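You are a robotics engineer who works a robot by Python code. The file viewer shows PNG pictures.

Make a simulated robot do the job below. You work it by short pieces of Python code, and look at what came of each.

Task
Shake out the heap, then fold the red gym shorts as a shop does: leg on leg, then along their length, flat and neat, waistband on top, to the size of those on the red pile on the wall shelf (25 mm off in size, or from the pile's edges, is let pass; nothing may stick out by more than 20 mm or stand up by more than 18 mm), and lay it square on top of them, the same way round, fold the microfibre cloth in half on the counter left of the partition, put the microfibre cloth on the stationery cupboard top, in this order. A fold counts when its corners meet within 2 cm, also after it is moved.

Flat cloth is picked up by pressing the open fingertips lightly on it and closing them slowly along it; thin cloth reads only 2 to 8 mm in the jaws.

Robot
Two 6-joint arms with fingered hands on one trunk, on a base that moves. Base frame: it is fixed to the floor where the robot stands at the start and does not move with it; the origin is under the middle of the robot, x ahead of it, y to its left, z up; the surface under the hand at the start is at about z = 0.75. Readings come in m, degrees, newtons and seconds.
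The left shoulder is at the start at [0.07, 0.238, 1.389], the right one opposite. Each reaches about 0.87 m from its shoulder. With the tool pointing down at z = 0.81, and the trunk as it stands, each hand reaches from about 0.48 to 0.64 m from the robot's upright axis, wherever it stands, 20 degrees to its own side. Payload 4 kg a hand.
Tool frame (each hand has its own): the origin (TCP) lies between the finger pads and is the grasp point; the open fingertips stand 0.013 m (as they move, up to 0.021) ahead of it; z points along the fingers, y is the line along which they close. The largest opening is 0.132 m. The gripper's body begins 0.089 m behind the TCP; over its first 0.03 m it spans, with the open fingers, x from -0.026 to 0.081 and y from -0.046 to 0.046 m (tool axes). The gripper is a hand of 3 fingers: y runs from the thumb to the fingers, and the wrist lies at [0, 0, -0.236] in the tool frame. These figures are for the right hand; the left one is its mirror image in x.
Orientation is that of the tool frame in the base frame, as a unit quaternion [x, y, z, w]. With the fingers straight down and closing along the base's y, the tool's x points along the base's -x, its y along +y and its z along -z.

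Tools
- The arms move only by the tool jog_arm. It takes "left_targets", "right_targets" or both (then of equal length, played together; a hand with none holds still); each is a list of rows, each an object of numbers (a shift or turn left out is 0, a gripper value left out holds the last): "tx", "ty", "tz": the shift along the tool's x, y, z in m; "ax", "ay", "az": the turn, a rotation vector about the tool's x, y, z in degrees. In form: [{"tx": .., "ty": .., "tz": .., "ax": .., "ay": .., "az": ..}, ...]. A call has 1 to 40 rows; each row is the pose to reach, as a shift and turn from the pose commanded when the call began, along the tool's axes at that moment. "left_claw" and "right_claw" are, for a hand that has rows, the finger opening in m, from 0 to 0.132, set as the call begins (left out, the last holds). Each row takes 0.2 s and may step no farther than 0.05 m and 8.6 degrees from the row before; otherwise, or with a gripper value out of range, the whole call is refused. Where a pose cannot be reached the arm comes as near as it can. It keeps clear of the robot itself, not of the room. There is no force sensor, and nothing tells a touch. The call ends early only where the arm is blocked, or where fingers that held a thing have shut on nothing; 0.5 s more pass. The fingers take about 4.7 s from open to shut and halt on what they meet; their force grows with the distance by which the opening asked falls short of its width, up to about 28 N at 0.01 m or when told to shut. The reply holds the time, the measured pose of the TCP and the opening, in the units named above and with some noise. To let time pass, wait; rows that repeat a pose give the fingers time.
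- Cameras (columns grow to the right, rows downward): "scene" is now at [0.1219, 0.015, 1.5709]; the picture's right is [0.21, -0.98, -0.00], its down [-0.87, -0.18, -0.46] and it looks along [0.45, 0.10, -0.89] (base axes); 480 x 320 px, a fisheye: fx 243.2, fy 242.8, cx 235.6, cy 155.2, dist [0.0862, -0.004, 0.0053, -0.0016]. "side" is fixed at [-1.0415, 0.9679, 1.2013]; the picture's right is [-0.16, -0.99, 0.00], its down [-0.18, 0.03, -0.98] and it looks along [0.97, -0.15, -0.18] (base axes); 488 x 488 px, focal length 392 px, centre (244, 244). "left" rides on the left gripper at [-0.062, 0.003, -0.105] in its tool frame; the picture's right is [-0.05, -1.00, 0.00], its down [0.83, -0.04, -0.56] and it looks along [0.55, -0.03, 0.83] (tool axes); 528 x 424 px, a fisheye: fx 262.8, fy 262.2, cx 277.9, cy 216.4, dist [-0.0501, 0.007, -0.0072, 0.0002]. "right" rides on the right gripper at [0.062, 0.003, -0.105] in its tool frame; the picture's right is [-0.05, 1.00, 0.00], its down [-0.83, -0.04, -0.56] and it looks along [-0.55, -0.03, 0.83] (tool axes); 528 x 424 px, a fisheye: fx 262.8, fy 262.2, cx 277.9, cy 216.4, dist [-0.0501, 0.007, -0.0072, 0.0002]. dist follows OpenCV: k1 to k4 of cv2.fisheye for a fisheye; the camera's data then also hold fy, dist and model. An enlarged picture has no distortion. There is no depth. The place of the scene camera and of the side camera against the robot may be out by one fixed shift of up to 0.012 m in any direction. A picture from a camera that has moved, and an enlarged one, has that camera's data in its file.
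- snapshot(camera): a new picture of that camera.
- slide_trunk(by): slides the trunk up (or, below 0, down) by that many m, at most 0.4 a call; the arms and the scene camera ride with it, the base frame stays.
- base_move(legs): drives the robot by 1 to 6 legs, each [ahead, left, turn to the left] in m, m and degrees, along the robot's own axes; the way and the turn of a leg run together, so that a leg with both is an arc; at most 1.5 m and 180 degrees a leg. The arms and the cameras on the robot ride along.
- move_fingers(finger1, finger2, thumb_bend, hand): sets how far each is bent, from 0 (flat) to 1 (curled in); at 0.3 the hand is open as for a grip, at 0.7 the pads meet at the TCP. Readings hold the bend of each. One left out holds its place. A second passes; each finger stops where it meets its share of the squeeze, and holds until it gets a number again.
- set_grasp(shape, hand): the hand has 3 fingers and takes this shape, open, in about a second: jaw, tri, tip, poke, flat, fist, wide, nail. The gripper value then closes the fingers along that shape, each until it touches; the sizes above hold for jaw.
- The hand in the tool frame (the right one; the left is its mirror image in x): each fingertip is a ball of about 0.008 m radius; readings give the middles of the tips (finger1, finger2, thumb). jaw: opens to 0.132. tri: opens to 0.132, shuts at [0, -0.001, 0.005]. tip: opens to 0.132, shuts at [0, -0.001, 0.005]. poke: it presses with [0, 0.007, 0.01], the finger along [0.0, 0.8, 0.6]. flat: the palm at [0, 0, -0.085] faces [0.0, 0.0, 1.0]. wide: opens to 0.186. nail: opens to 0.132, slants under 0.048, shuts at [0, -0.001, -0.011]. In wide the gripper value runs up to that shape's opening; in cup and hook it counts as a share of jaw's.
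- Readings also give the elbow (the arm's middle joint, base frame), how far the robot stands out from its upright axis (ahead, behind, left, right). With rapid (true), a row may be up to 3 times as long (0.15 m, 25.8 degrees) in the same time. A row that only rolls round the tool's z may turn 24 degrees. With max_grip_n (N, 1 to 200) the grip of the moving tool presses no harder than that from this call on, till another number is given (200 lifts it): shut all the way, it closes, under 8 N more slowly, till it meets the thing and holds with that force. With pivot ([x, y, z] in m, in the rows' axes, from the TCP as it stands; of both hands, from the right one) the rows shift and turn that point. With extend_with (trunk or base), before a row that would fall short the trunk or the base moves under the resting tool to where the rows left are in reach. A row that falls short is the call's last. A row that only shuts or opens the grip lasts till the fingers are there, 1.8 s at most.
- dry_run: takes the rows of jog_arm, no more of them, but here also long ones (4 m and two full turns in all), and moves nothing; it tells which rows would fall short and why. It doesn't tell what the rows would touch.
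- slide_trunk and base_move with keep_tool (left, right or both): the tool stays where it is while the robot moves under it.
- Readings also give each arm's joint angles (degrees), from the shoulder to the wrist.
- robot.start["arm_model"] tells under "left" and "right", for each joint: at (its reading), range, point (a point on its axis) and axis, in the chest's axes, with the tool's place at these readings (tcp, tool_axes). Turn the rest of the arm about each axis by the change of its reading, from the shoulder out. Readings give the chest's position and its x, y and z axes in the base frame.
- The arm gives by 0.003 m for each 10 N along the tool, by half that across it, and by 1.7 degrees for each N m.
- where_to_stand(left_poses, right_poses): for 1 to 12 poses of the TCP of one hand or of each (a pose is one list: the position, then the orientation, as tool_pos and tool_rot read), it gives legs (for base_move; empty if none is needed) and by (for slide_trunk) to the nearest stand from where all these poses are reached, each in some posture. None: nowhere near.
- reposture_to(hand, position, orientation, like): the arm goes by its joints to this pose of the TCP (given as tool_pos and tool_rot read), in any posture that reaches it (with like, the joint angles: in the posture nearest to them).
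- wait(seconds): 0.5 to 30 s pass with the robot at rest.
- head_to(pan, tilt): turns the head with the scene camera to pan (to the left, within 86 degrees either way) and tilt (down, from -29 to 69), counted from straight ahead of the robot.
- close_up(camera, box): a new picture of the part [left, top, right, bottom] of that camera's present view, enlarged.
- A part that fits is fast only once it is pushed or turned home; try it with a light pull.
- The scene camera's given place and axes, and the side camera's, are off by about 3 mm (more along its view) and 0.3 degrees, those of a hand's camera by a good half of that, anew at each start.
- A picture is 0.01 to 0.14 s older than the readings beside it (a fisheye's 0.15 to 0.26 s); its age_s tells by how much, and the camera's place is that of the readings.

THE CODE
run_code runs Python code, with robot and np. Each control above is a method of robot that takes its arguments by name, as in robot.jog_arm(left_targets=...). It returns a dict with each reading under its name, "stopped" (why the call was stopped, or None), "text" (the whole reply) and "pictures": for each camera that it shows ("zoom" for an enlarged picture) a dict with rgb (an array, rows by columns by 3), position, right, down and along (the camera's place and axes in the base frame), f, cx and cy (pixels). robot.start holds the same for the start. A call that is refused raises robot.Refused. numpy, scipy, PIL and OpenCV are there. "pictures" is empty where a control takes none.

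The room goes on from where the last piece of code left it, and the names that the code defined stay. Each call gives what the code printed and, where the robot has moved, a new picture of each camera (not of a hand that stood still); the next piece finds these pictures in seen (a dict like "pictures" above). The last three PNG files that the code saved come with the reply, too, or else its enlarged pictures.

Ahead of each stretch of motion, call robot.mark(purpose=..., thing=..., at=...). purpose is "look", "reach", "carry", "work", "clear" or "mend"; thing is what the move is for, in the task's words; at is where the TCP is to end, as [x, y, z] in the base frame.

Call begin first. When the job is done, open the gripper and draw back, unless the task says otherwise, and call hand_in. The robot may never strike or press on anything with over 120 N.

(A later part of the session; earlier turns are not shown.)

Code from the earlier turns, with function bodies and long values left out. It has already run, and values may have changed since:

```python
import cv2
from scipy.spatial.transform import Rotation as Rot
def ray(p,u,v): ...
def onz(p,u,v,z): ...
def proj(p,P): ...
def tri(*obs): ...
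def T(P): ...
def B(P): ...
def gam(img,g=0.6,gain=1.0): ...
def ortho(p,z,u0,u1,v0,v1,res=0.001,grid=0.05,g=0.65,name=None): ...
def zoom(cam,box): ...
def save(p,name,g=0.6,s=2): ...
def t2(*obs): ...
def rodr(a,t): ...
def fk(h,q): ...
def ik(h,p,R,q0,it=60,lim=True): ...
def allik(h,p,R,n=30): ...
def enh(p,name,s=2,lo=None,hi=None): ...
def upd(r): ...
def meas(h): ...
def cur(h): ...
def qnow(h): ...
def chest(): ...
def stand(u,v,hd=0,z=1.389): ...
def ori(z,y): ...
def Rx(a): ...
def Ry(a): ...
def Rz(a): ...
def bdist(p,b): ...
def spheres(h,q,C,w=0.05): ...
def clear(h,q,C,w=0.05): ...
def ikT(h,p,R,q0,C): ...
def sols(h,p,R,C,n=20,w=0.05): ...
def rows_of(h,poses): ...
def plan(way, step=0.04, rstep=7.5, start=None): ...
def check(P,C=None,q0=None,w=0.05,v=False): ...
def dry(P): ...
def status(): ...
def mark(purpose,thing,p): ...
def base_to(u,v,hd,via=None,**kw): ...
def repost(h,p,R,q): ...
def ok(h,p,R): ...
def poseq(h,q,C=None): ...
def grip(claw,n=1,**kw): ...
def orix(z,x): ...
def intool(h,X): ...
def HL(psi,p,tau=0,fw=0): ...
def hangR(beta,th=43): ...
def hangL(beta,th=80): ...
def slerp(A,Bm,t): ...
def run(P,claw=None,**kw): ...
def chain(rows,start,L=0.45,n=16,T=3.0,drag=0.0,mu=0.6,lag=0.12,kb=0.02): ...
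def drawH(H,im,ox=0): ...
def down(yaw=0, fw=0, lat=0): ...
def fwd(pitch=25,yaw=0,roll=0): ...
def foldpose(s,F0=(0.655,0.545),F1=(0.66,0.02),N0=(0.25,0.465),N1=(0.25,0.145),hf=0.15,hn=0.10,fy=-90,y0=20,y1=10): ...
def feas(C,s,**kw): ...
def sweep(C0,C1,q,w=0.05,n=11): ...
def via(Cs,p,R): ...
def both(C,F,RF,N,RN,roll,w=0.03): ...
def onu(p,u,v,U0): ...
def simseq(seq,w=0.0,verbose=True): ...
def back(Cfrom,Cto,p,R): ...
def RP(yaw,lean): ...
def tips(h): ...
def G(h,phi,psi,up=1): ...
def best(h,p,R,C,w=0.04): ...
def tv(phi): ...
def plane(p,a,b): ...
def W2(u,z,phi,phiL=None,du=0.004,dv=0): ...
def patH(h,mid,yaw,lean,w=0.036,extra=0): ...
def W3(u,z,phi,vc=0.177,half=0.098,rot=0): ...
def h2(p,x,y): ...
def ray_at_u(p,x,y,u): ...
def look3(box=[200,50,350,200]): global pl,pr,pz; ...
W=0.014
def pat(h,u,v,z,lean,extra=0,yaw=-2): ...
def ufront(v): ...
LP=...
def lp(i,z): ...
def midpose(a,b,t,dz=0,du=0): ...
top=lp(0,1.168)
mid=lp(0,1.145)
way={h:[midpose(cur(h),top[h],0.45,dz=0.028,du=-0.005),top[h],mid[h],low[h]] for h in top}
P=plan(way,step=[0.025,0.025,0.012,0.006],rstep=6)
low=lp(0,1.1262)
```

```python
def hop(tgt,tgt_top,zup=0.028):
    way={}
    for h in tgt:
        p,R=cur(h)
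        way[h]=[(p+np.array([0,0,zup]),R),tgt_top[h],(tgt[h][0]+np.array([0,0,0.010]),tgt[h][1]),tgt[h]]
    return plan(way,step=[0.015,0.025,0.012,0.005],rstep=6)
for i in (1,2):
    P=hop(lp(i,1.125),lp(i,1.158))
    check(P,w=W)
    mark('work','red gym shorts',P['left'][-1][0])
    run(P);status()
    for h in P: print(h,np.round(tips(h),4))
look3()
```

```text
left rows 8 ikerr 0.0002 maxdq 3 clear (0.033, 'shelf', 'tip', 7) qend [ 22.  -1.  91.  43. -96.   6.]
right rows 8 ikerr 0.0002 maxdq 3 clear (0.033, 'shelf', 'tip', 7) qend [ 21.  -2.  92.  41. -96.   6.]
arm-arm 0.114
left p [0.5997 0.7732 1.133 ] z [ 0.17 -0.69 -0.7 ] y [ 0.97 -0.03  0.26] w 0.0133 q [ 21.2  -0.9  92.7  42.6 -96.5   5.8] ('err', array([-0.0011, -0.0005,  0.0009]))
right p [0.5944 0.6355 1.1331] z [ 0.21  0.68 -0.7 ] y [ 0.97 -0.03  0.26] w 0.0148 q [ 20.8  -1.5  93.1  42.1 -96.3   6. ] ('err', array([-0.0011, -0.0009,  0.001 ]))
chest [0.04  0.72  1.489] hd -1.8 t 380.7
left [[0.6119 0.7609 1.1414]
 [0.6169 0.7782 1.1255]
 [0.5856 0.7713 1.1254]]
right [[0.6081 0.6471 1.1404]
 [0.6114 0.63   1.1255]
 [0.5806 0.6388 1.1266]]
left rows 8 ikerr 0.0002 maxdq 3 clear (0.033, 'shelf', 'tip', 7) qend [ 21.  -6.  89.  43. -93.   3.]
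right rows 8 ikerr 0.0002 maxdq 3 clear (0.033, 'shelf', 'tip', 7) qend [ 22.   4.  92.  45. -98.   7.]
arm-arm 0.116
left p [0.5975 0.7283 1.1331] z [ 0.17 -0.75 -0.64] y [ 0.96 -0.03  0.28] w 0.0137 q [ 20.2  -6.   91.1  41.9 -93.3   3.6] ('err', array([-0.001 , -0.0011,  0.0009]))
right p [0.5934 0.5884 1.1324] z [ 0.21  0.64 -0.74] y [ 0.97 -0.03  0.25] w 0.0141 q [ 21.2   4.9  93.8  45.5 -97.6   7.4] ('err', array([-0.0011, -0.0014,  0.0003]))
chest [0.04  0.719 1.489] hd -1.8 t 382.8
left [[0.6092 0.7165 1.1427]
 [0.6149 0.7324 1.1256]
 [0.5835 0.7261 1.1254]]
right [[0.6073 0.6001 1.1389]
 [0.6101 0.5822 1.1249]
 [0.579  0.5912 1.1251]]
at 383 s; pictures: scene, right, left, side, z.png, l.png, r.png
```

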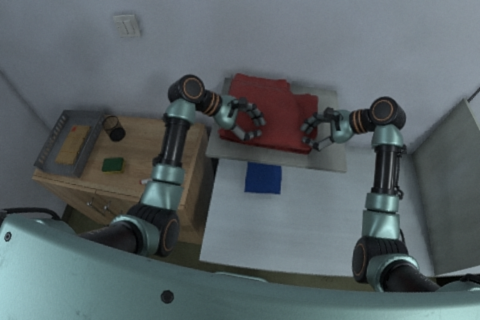

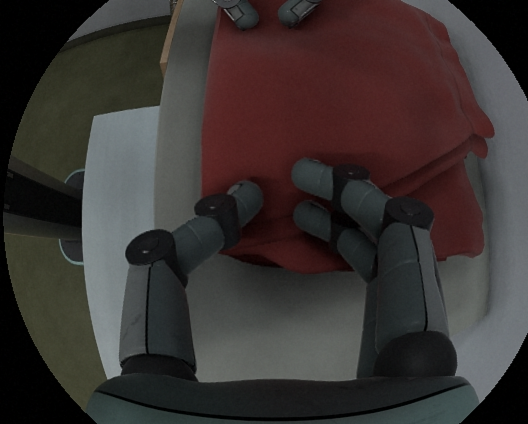

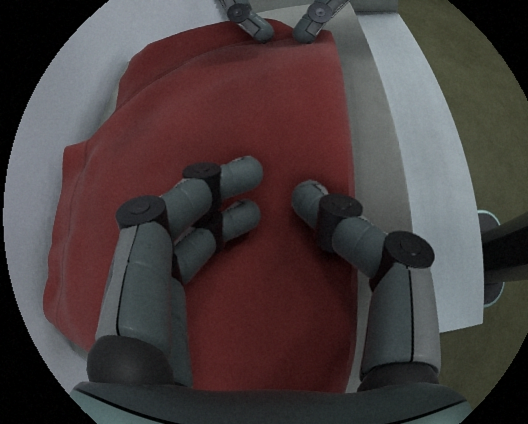

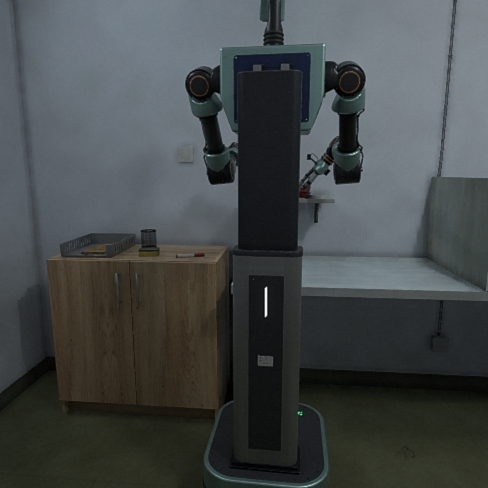

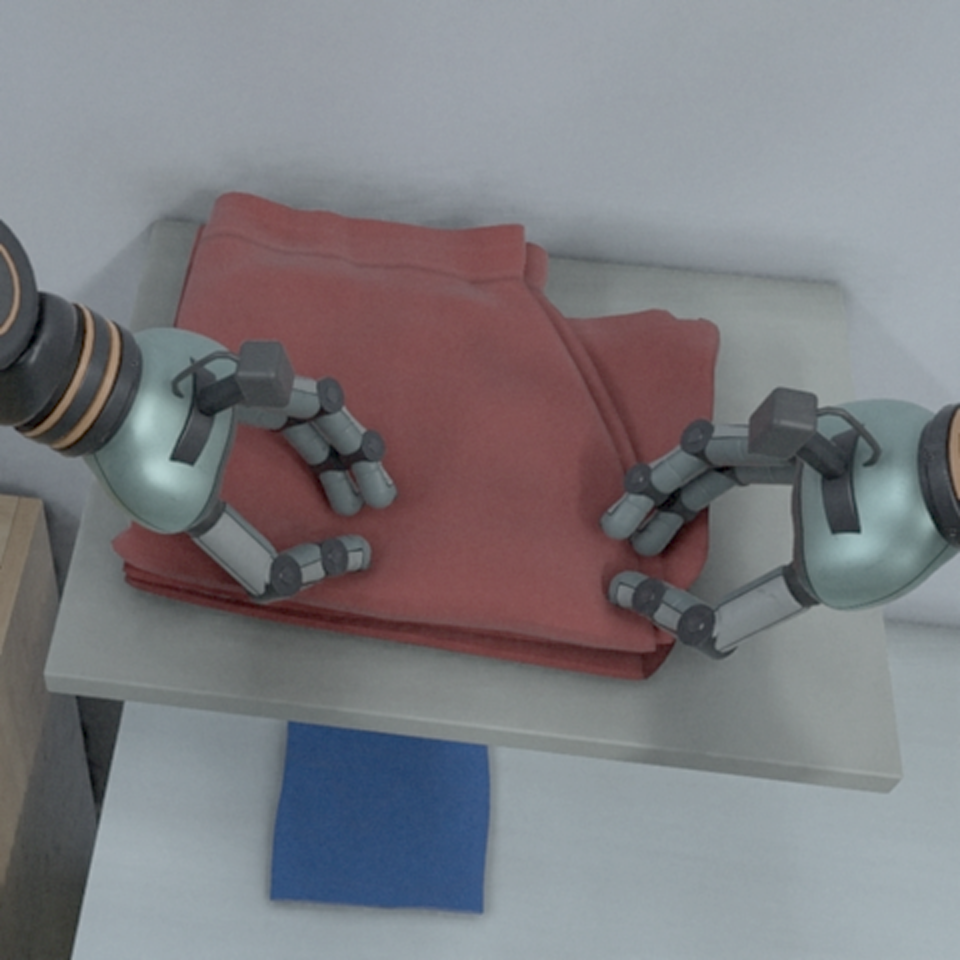

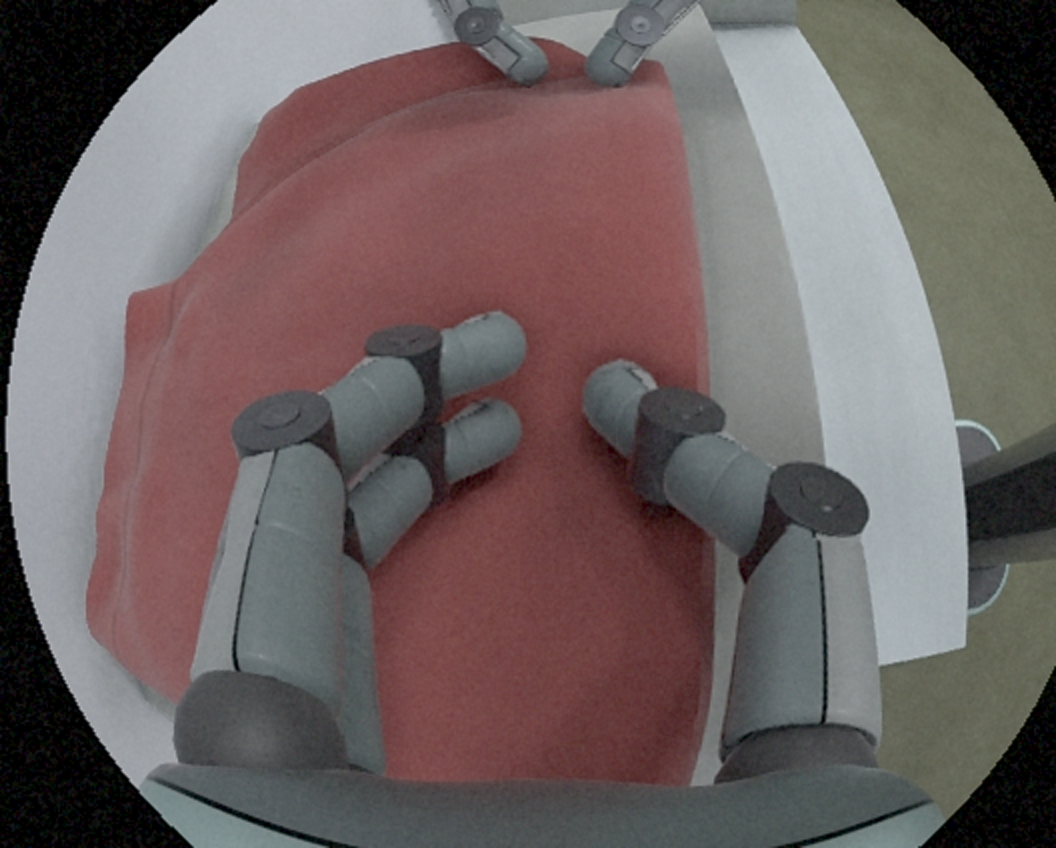

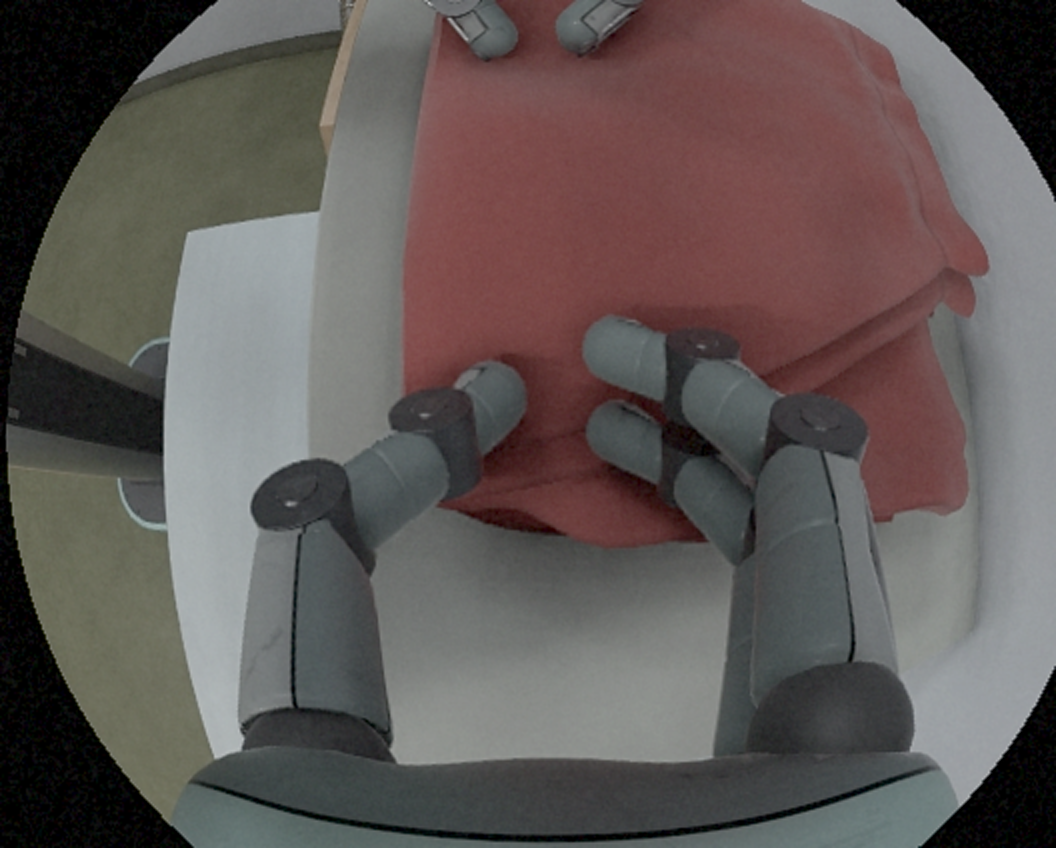

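```python
C=chest()
def patT(h,tip,lean,extra,yaw=-2):
    # thumb tip centre at tip
    p,R=pat(h,0,0,0,lean,extra,yaw);return np.array(tip,float)-R@np.array([0,-0.009-W/2,0.004]),R
for h,tip in [('left',(0.812,0.812,1.122)),('right',(0.812,0.662,1.122)),('right',(0.755,0.56,1.118))]:
    for lean in (25,35,45):
      for extra in (15,25,35,45):
        p,R=patT(h,tip,lean,extra)
        q,e=ikT(h,p,R,qnow(h),C);print(h,tip,lean,extra,np.round(q),round(e,4),clear(h,q,C,W))
ps=zoom('side',[285,170,325,210]);save(ps,'s.png',s=2)
```

```text
left (0.812, 0.812, 1.122) 25 15 [ 72.  -2.   7.  28. -57. -15.] 0.0132 (0.012, 'wall', 'finger')
left (0.812, 0.812, 1.122) 25 25 [ 54.  -2.  39.  27. -61. -13.] 0.0001 (0.014, 'wall', 'finger')
left (0.812, 0.812, 1.122) 25 35 [ 44.  -2.  53.  28. -56. -17.] 0.0 (0.02, 'wall', 'tip')
left (0.812, 0.812, 1.122) 25 45 [ 37.  -2.  60.  32. -48. -24.] 0.0 (0.024, 'wall', 'tip')
left (0.812, 0.812, 1.122) 35 15 [ 72.   1.   2.  44. -57. -29.] 0.018 (0.019, 'wall', 'finger')
left (0.812, 0.812, 1.122) 35 25 [ 56.   2.  31.  44. -59. -28.] 0.0 (0.015, 'wall', 'finger')
left (0.812, 0.812, 1.122) 35 35 [ 46.   2.  45.  47. -55. -32.] 0.0 (0.021, 'wall', 'tip')
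left (0.812, 0.812, 1.122) 35 45 [ 40.   2.  51.  54. -48. -42.] 0.0 (0.025, 'shelf', 'finger')
left (0.812, 0.812, 1.122) 45 15 [ 70.   4.   2.  56. -61. -40.] 0.0311 (0.031, 'wall', 'finger')
left (0.812, 0.812, 1.122) 45 25 [ 66.   4.   6.  63. -57. -50.] 0.0122 (0.023, 'wall', 'finger')
left (0.812, 0.812, 1.122) 45 35 [ 55.   5.  25.  67. -56. -54.] 0.0001 (0.022, 'wall', 'tip')
left (0.812, 0.812, 1.122) 45 45 [ 48.   5.  34.  74. -53. -63.] 0.0001 (0.021, 'shelf', 'finger')
right (0.812, 0.662, 1.122) 25 15 [ 74.  -8.   2.  23. -52.  -6.] 0.0305 (0.023, 'wall', 'finger')
right (0.812, 0.662, 1.122) 25 25 [ 59.  -8.  28.  20. -53.  -8.] 0.019 (0.012, 'wall', 'finger')
right (0.812, 0.662, 1.122) 25 35 [ 47.  -8.  46.  19. -50. -11.] 0.0318 (0.016, 'wall', 'tip')
right (0.812, 0.662, 1.122) 25 45 [ 40.  -8.  54.  21. -43. -18.] 0.0397 (0.02, 'wall', 'tip')
right (0.812, 0.662, 1.122) 35 15 [ 73.  -6.   2.  38. -51. -21.] 0.026 (0.025, 'wall', 'finger')
right (0.812, 0.662, 1.122) 35 25 [ 60.  -6.  23.  39. -51. -24.] 0.0 (0.017, 'wall', 'finger')
right (0.812, 0.662, 1.122) 35 35 [ 48.  -7.  41.  39. -49. -28.] 0.0001 (0.021, 'wall', 'tip')
right (0.812, 0.662, 1.122) 35 45 [ 42.  -7.  48.  44. -42. -38.] 0.0 (0.025, 'shelf', 'finger')
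right (0.812, 0.662, 1.122) 45 15 [ 70.  -3.   2.  53. -54. -34.] 0.0342 (0.033, 'wall', 'finger')
right (0.812, 0.662, 1.122) 45 25 [ 66.  -3.   8.  59. -50. -44.] 0.0175 (0.026, 'wall', 'finger')
right (0.812, 0.662, 1.122) 45 35 [ 57.  -3.  21.  63. -48. -52.] 0.0001 (0.022, 'wall', 'tip')
right (0.812, 0.662, 1.122) 45 45 [ 49.  -3.  32.  68. -46. -61.] 0.0001 (0.02, 'pile', 'palm')
right (0.755, 0.56, 1.118) 25 15 [ 49.   0.  50.  26. -76.  -6.] 0.0 (0.026, 'shelf', 'tip')
right (0.755, 0.56, 1.118) 25 25 [ 40.   0.  63.  26. -71.  -9.] 0.0 (0.027, 'shelf', 'tip')
right (0.755, 0.56, 1.118) 25 35 [ 33.  -0.  72.  28. -63. -13.] 0.0001 (0.027, 'shelf', 'tip')
right (0.755, 0.56, 1.118) 25 45 [ 27.  -0.  76.  32. -53. -20.] 0.0 (0.026, 'shelf', 'finger')
right (0.755, 0.56, 1.118) 35 15 [ 48.   4.  47.  40. -74. -15.] 0.0 (0.026, 'shelf', 'tip')
right (0.755, 0.56, 1.118) 35 25 [ 40.   4.  59.  43. -68. -19.] 0.0001 (0.027, 'shelf', 'tip')
right (0.755, 0.56, 1.118) 35 35 [ 34.   4.  66.  46. -61. -25.] 0.0 (0.027, 'shelf', 'tip')
right (0.755, 0.56, 1.118) 35 45 [ 28.   5.  70.  52. -53. -35.] 0.0 (0.021, 'shelf', 'finger')
right (0.755, 0.56, 1.118) 45 15 [ 51.   7.  36.  55. -72. -28.] 0.0002 (0.027, 'shelf', 'tip')
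right (0.755, 0.56, 1.118) 45 25 [ 43.   7.  48.  59. -67. -32.] 0.0 (0.027, 'shelf', 'tip')
right (0.755, 0.56, 1.118) 45 35 [ 37.   7.  55.  63. -62. -40.] 0.0 (0.024, 'shelf', 'finger')
right (0.755, 0.56, 1.118) 45 45 [ 33.   8.  58.  70. -56. -52.] 0.0002 (0.017, 'shelf', 'finger')
at 383 s; pictures: s.png
```

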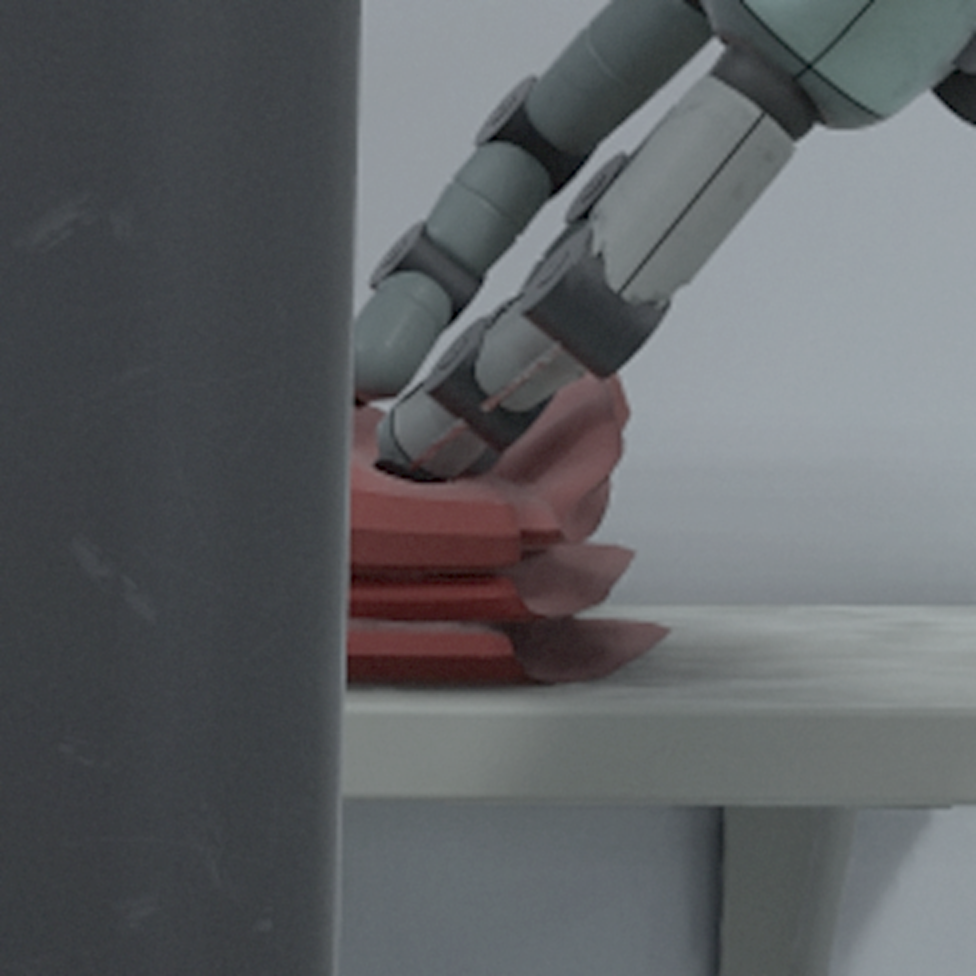

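```python
tg={'left':patT('left',(0.79,0.812,1.170),30,28),'right':patT('right',(0.70,0.575,1.175),33,15)}
way={h:[(cur(h)[0]+np.array([0,0,0.02]),cur(h)[1]),(cur(h)[0]+np.array([0.01,0,0.042]),cur(h)[1]),tg[h]] for h in tg}
P=plan(way,step=[0.012,0.025,0.035],rstep=6);check(P,w=W)
mark('reach','red gym shorts',tg['left'][0])
run(P);status();look3()
ps=zoom('side',[285,170,325,210]);save(ps,'s.png',s=2)
```

```text
left rows 9 ikerr 0.0001 maxdq 7 clear (0.04, 'wall', 'finger', 8) qend [ 46.  -0.  60.  32. -70. -12.]
right rows 9 ikerr 0.0001 maxdq 3 clear (0.044, 'shelf', 'tip', 0) qend [ 38.   2.  77.  35. -89.  -1.]
arm-arm 0.118
left p [0.7993 0.8133 1.1838] z [ 0.53 -0.52 -0.67] y [ 0.77 -0.03  0.63] w 0.0133 q [ 44.5  -0.2  62.6  31.8 -71.  -11.7] ('err', array([-0.001 , -0.0003,  0.001 ]))
right p [0.7114 0.5714 1.1865] z [ 0.4   0.54 -0.75] y [ 0.89 -0.03  0.45] w 0.0137 q [ 37.5   2.6  78.7  35.7 -89.5  -0.8] ('err', array([-0.0012, -0.001 ,  0.0013]))
chest [0.042 0.719 1.489] hd -1.8 t 385.4
at 385 s; pictures: scene, right, left, side, l.png, r.png, s.png
```

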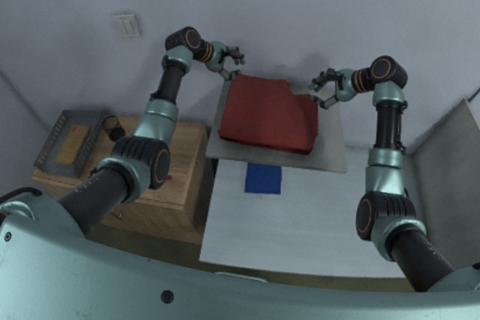

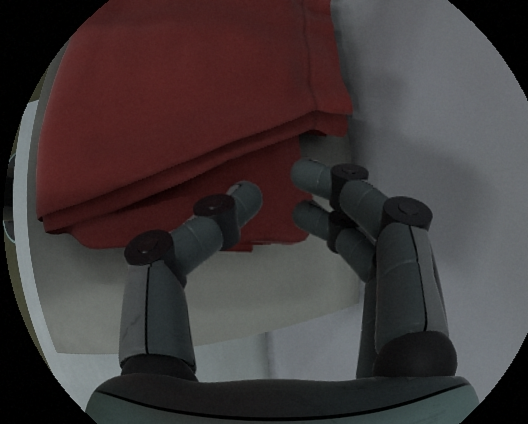

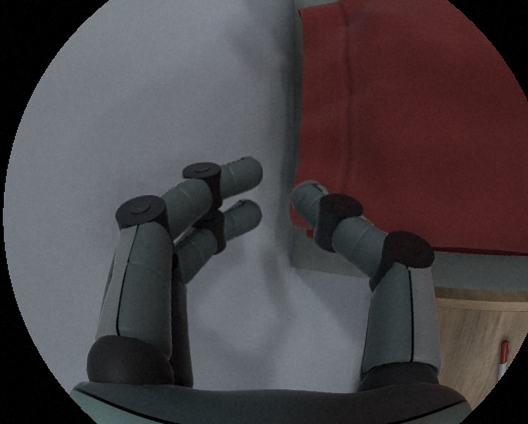

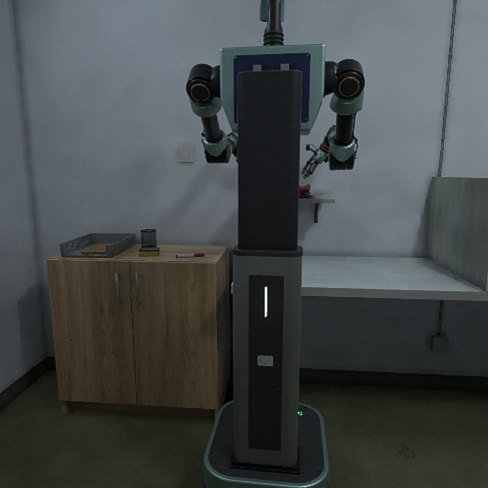

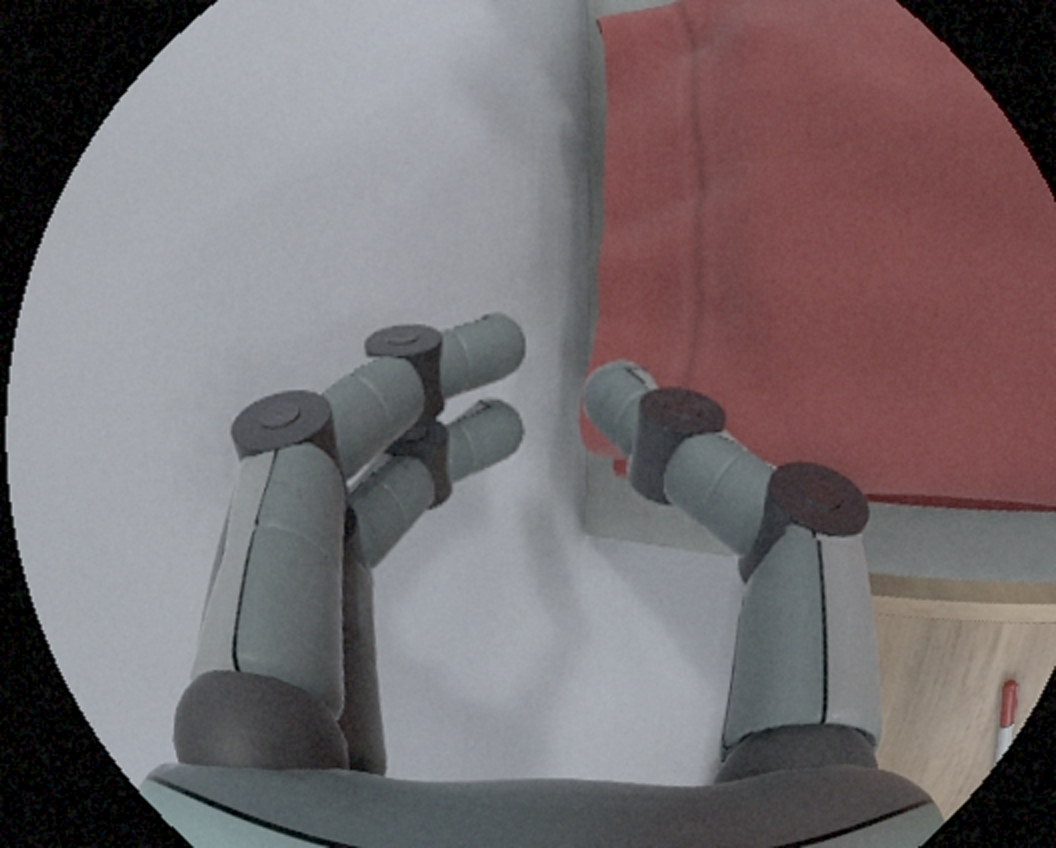

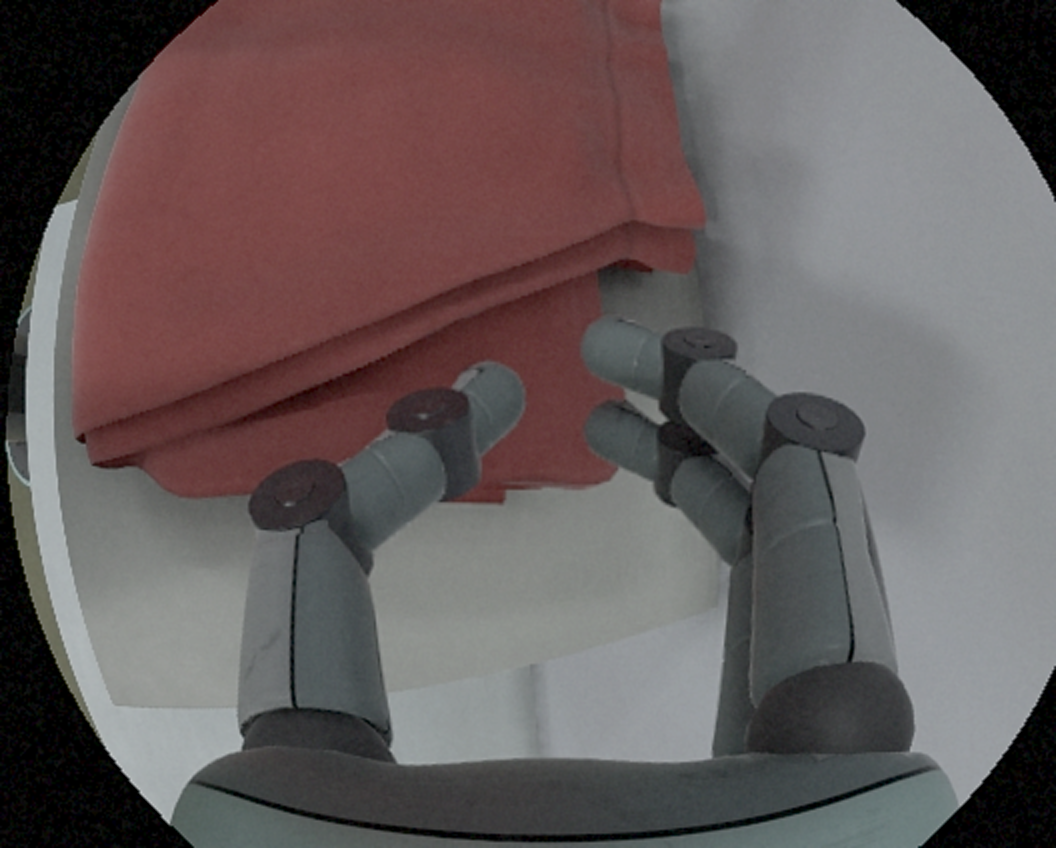

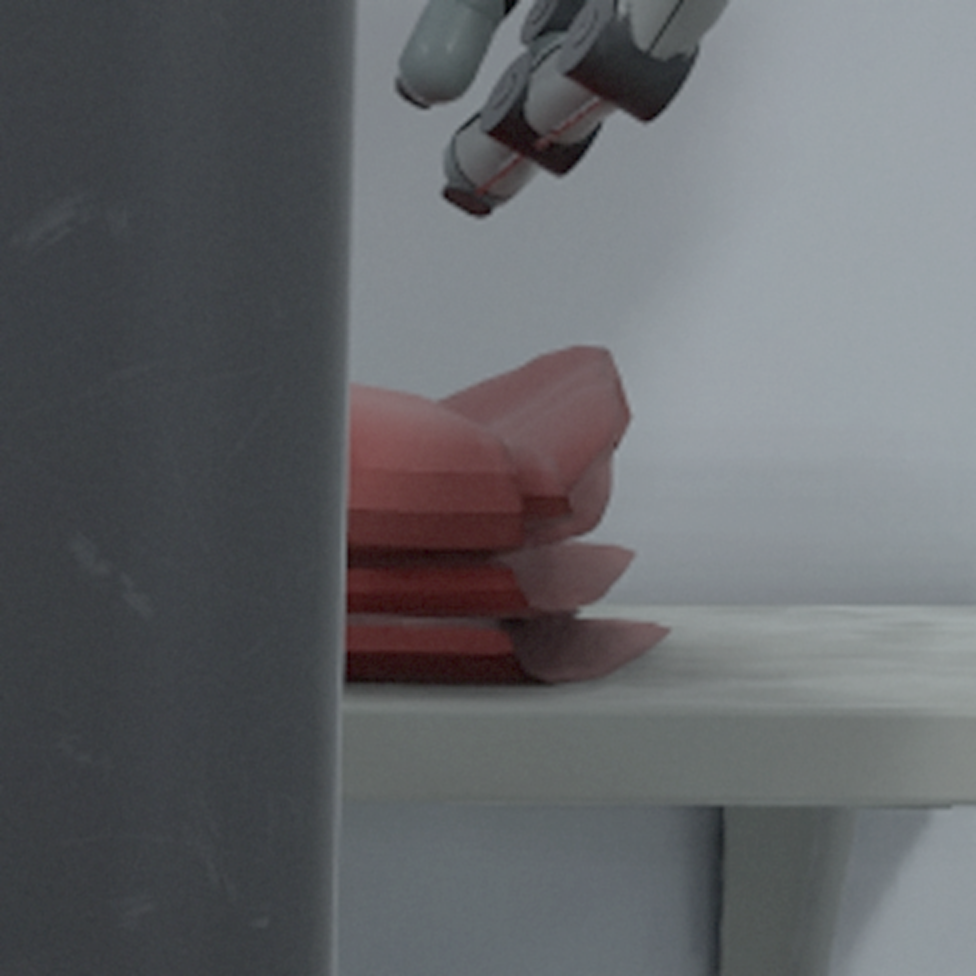

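```python
zr=zoom('right',[30,70,370,290]);save(zr,'r.png',s=2)
pz=zoom('scene',[215,60,335,180]);save(pz,'z.png',s=2)
pz2=zoom('scene',[270,80,340,160]);save(pz2,'z2.png',s=2)
```

```text
at 385 s; pictures: r.png, z.png, z2.png
```

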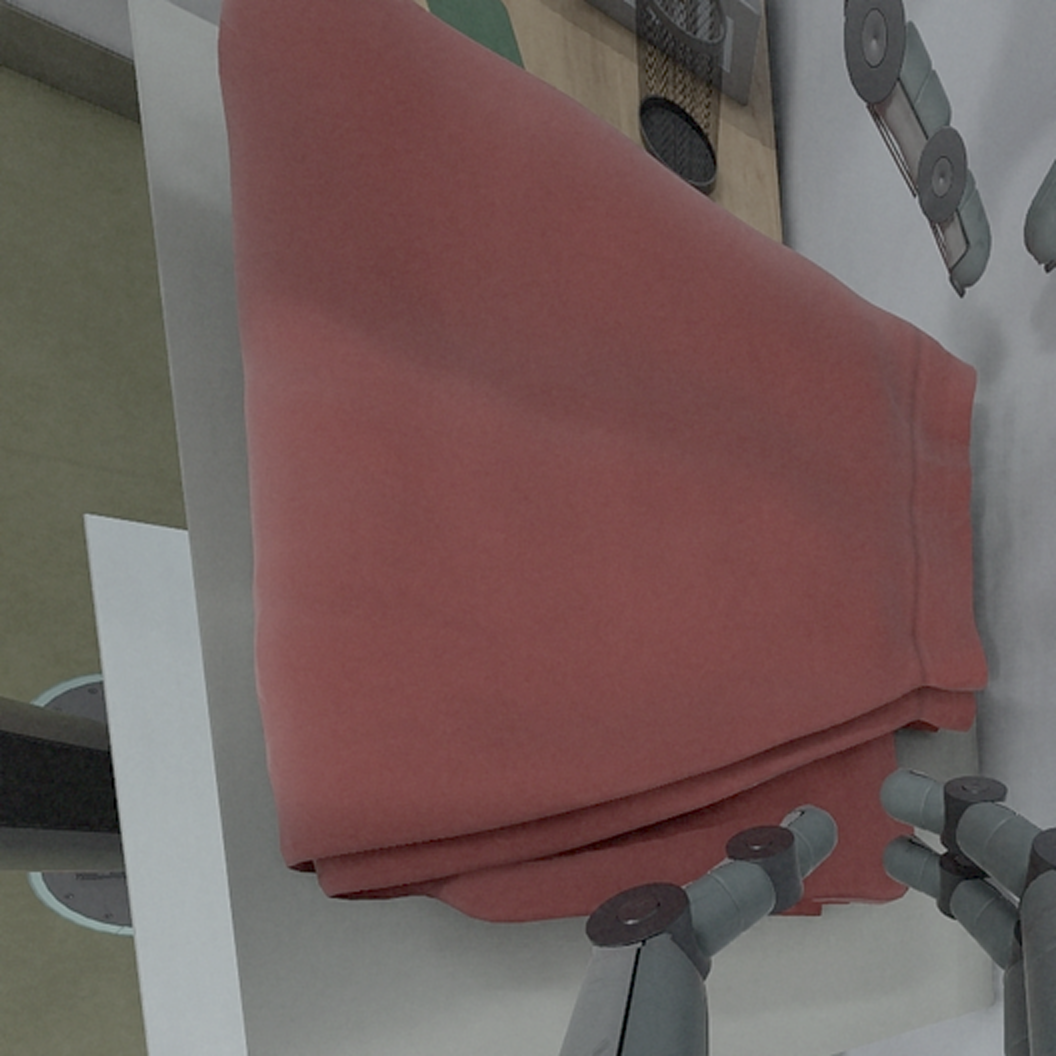

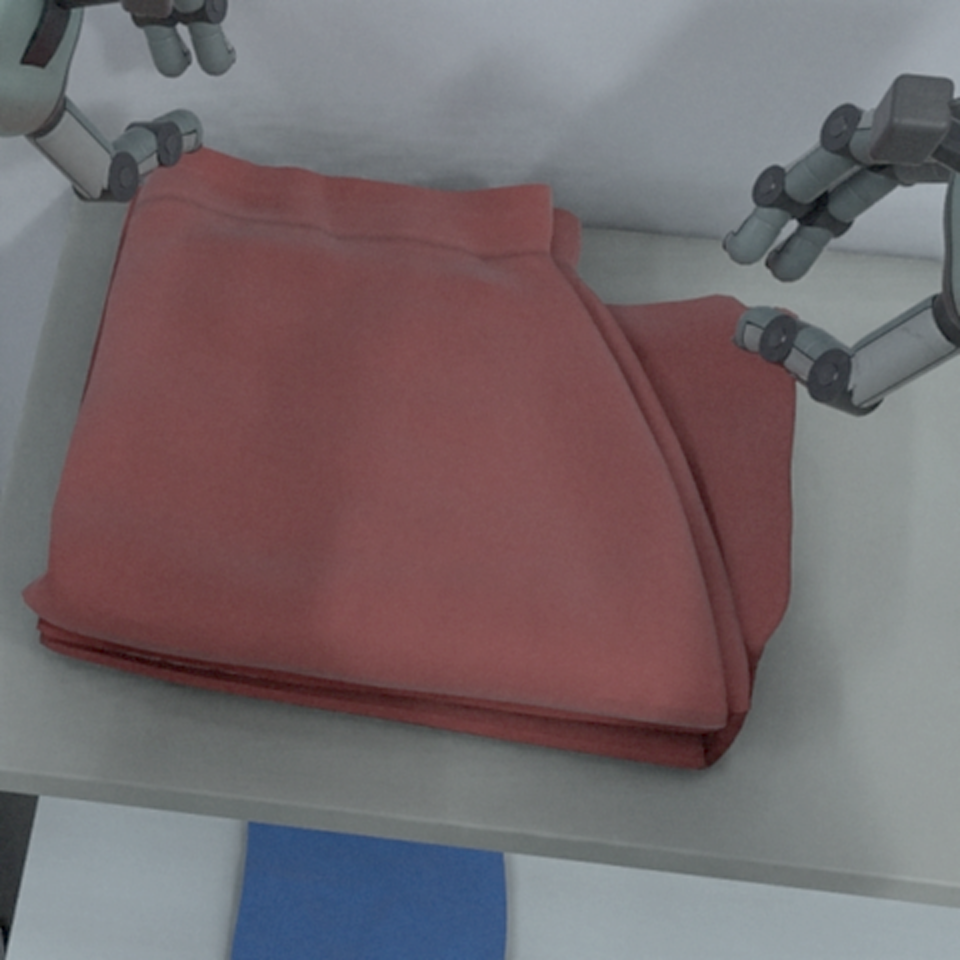

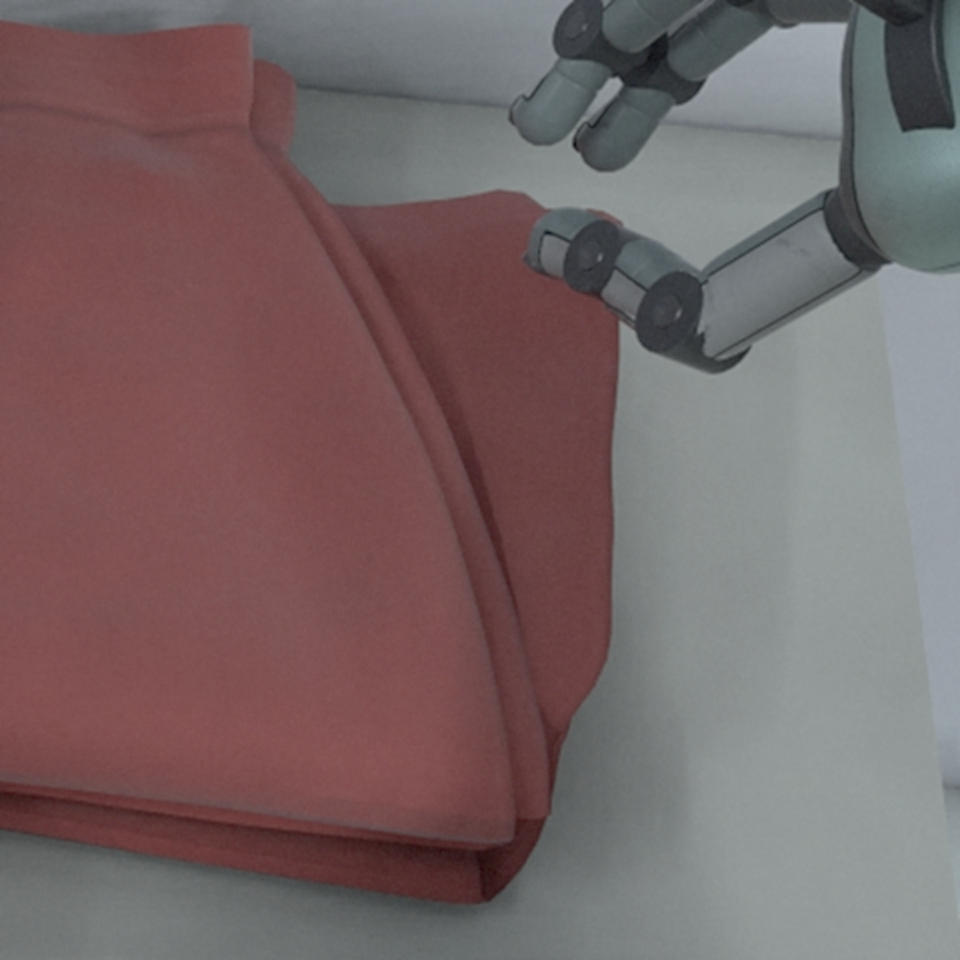

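```python
print('kink',t2(h2(pz2,605,660),h2(zr,485,919)),t2(h2(pz2,605,660),h2(zr,485,919),h2(ps,630,412)))
print('kink2',t2(h2(pz2,565,722),h2(zr,435,897)))
print('hemc',t2(h2(pz2,618,220),h2(zr,902,895)),t2(h2(pz2,618,220),h2(zr,902,895),h2(ps,612,475)))
print('fr top',t2(h2(pz2,513,838),h2(zr,290,865),h2(ps,522,505)))
print('fr 2',t2(h2(pz2,549,815),h2(zr,328,896),h2(ps,570,505)))
print('waistR',t2(h2(pz2,250,27),h2(zr,986,686)),'waistR2',t2(h2(pz2,292,75),h2(zr,972,728)))
print('band',t2(h2(pz2,250,126),h2(zr,922,686)),'notch',t2(h2(pz2,332,205),h2(zr,893,735)))
def curve_match(pa,ptsa,pb,curveb,zs=np.arange(1.09,1.17,0.0005)):
    cb=np.array(curveb,float)/2;cb=np.concatenate([np.linspace(cb[i],cb[i+1],60) for i in range(len(cb)-1)])
    for x,y in ptsa:
        X=np.array([onz(pa,x/2,y/2,z) for z in zs]);m=proj(pb,X)
        d=np.linalg.norm(m[:,None]-cb[None],axis=-1).min(1);i=d.argmin()
        print((x,y),np.round(T(X[i]),4),'d %.1f'%d[i],'side',np.round(proj(ps,X[i])*2))
print('outer edge');curve_match(pz2,[(608,640),(612,560),(612,480),(613,420),(619,340),(620,260)],zr,[(485,919),(590,918),(785,906),(895,898)])
print('top rim');curve_match(pz2,[(505,720),(480,610),(440,480),(385,365),(320,240),(270,160)],zr,[(290,865),(400,848),(500,828),(600,803),(700,772),(800,733),(880,700),(922,686)])
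print('2nd rim');curve_match(pz2,[(540,720),(515,610),(470,480),(410,355),(345,235)],zr,[(328,896),(435,882),(540,860),(640,826),(740,790),(830,752),(893,730)])
```

```text
kink (array([0.6046, 0.5538, 1.132 ]), [0.0008, 0.0008]) (array([0.6043, 0.5508, 1.1345]), [0.003, 0.0041, 0.0068])
kink2 (array([0.5903, 0.5618, 1.1237]), [0.0008, 0.0008])
hemc (array([0.7533, 0.5456, 1.1388]), [0.0001, 0.0001]) (array([0.7689, 0.5394, 1.1189]), [0.0041, 0.0046, 0.0037])
fr top (array([0.5573, 0.5719, 1.1198]), [0.0018, 0.0037, 0.0051])
fr 2 (array([0.5648, 0.5625, 1.1198]), [0.002, 0.003, 0.0049])
waistR (array([0.8144, 0.6481, 1.1393]), [0.0019, 0.0019]) waistR2 (array([0.8192, 0.6323, 1.1203]), [0.0011, 0.0011])
band (array([0.7771, 0.6459, 1.1356]), [0.0021, 0.0021]) notch (array([0.7607, 0.6219, 1.1278]), [0.0006, 0.0006])
outer edge
(608, 640) [0.6065 0.5537 1.1375] d 2.1 side [580. 406.]
(612, 560) [0.6315 0.552  1.1385] d 0.2 side [580. 397.]
(612, 480) [0.6638 0.5489 1.1325] d 0.2 side [584. 422.]
(613, 420) [0.6858 0.5475 1.1315] d 0.1 side [584. 423.]
(619, 340) [0.7081 0.547  1.1385] d 0.1 side [580. 384.]
(620, 260) [0.7387 0.5453 1.138 ] d 0.2 side [578. 381.]
top rim
(505, 720) [0.5835 0.5776 1.1305] d 0.3 side [458. 448.]
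(480, 610) [0.6148 0.584  1.1335] d 0.2 side [416. 425.]
(440, 480) [0.653  0.5946 1.1375] d 0.1 side [352. 397.]
(385, 365) [0.6908 0.6089 1.138 ] d 0.3 side [272. 388.]
(320, 240) [0.7332 0.6269 1.1395] d 0.3 side [175. 374.]
(270, 160) [0.766  0.6408 1.1365] d 0.1 side [104. 383.]
2nd rim
(540, 720) [0.5897 0.5672 1.124 ] d 0.1 side [511. 482.]
(515, 610) [0.6219 0.5733 1.1265] d 0.4 side [470. 461.]
(470, 480) [0.659  0.5855 1.132 ] d 0.2 side [397. 425.]
(410, 355) [0.7007 0.601  1.1325] d 0.2 side [309. 414.]
(345, 235) [0.7446 0.6185 1.1315] d 0.2 side [214. 411.]
at 385 s; pictures: none, as the robot has not moved
```

```python
zl=zoom('left',[270,0,528,280]);save(zl,'l.png',s=2)
print('left edge');curve_match(pz,[(50,560),(62,480),(85,390),(108,300),(128,220)],zr,[(420,0),(450,25),(520,67),(600,118),(700,190),(790,250),(870,303),(920,328),(977,372)])
print('seam');curve_match(pz,[(170,197),(250,222),(340,238),(420,243),(490,260)],zr,[(921,335),(914,400),(913,470),(918,560),(914,640),(922,686)])
print('waist edge');curve_match(pz,[(205,148),(260,167),(340,177),(420,189),(480,190),(530,184)],zr,[(977,372),(969,440),(972,520),(972,600),(975,635),(987,675)])
def sweep_h(pa,pb,u0,u1,v0,v1,res=0.001,zs=np.arange(1.10,1.16,0.001),sg=1.2,bg=5,win=14):
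    S=[]
    for z in zs:
        I=[]
        for p in (pa,pb):
            g=ortho(p,z,u0,u1,v0,v1,res=res,grid=0,g=1.0).astype(np.float32);g=np.log(g.sum(-1)+10)
            g=cv2.GaussianBlur(g,(0,0),sg)-cv2.GaussianBlur(g,(0,0),bg);I.append(np.clip(g,-0.02,0.02))
        f=lambda a:cv2.GaussianBlur(a,(0,0),win)
        S.append(f(I[0]*I[1])/np.sqrt(f(I[0]**2)*f(I[1]**2)+1e-14))
    S=np.array(S);return zs[S.argmax(0)],S.max(0)
H,Q=sweep_h(zr,pz,0.56,0.83,0.54,0.84)
np.set_printoptions(linewidth=200)
print(np.round((H[15::30,15::30]-1.111)*1000).astype(int));print(np.round(Q[15::30,15::30],2))
```

```text
left edge
(50, 560) [0.5953 0.833  1.1215] d 28.5 side [-889.  488.]
(62, 480) [0.6268 0.8331 1.1325] d 0.4 side [-876.  424.]
(85, 390) [0.6773 0.8323 1.1305] d 0.3 side [-851.  425.]
(108, 300) [0.7323 0.8315 1.128 ] d 0.3 side [-826.  427.]
(128, 220) [0.783  0.8306 1.1275] d 0.2 side [-803.  421.]
seam
(170, 197) [0.7877 0.8126 1.1385] d 1.3 side [-716.  368.]
(250, 222) [0.7825 0.7766 1.1335] d 0.1 side [-547.  393.]
(340, 238) [0.782  0.7368 1.13  ] d 0.1 side [-358.  410.]
(420, 243) [0.7764 0.7024 1.1365] d 0.3 side [-193.  380.]
(490, 260) [0.7746 0.6717 1.1325] d 0.2 side [-46. 401.]
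waist edge
(205, 148) [0.8155 0.8008 1.1435] d 0.1 side [-652.  340.]
(260, 167) [0.8137 0.7759 1.1375] d 0.1 side [-536.  369.]
(340, 177) [0.8104 0.7401 1.139 ] d 0.1 side [-369.  363.]
(420, 189) [0.8082 0.7047 1.1385] d 0.1 side [-202.  366.]
(480, 190) [0.7926 0.6801 1.154 ] d 0.2 side [-85. 294.]
(530, 184) [0.7806 0.6612 1.1695] d 2.3 side [  8. 220.]
[[ 34  32  31  22  22  29  -4  -1  36  18]
 [ 36  29  29  27  30  28  24   4  43  26]
 [ 35  34  29  27  32  11  25  24  47  26]
 [ 34  36  -1  28  20  12  25  24  23  22]
 [ 33  28  16  28   5  23  24  25  24 -11]
 [  9  22  21  22  34   8  20  26  23  -4]
 [ 17  23  23  21  22  21  20  24  23  18]
 [  7  15  25  23  23  23  22  24  21  18]
 [ 14  -8  44  24  22  24  26  24  21  18]]
[[0.3  0.41 0.35 0.25 0.4  0.33 0.29 0.38 0.18 0.12]
 [0.17 0.25 0.49 0.3  0.35 0.32 0.44 0.34 0.2  0.18]
 [0.22 0.23 0.25 0.3  0.22 0.17 0.53 0.3  0.23 0.26]
 [0.22 0.3  0.17 0.27 0.21 0.2  0.51 0.64 0.15 0.24]
 [0.25 0.21 0.29 0.2  0.18 0.2  0.22 0.67 0.36 0.07]
 [0.34 0.26 0.21 0.26 0.22 0.11 0.15 0.58 0.48 0.13]
 [0.32 0.12 0.2  0.39 0.35 0.23 0.15 0.57 0.54 0.4 ]
 [0.18 0.14 0.11 0.48 0.51 0.34 0.31 0.58 0.71 0.74]
 [0.3  0.18 0.32 0.33 0.35 0.34 0.37 0.39 0.53 0.74]]
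at 385 s; pictures: l.png
```

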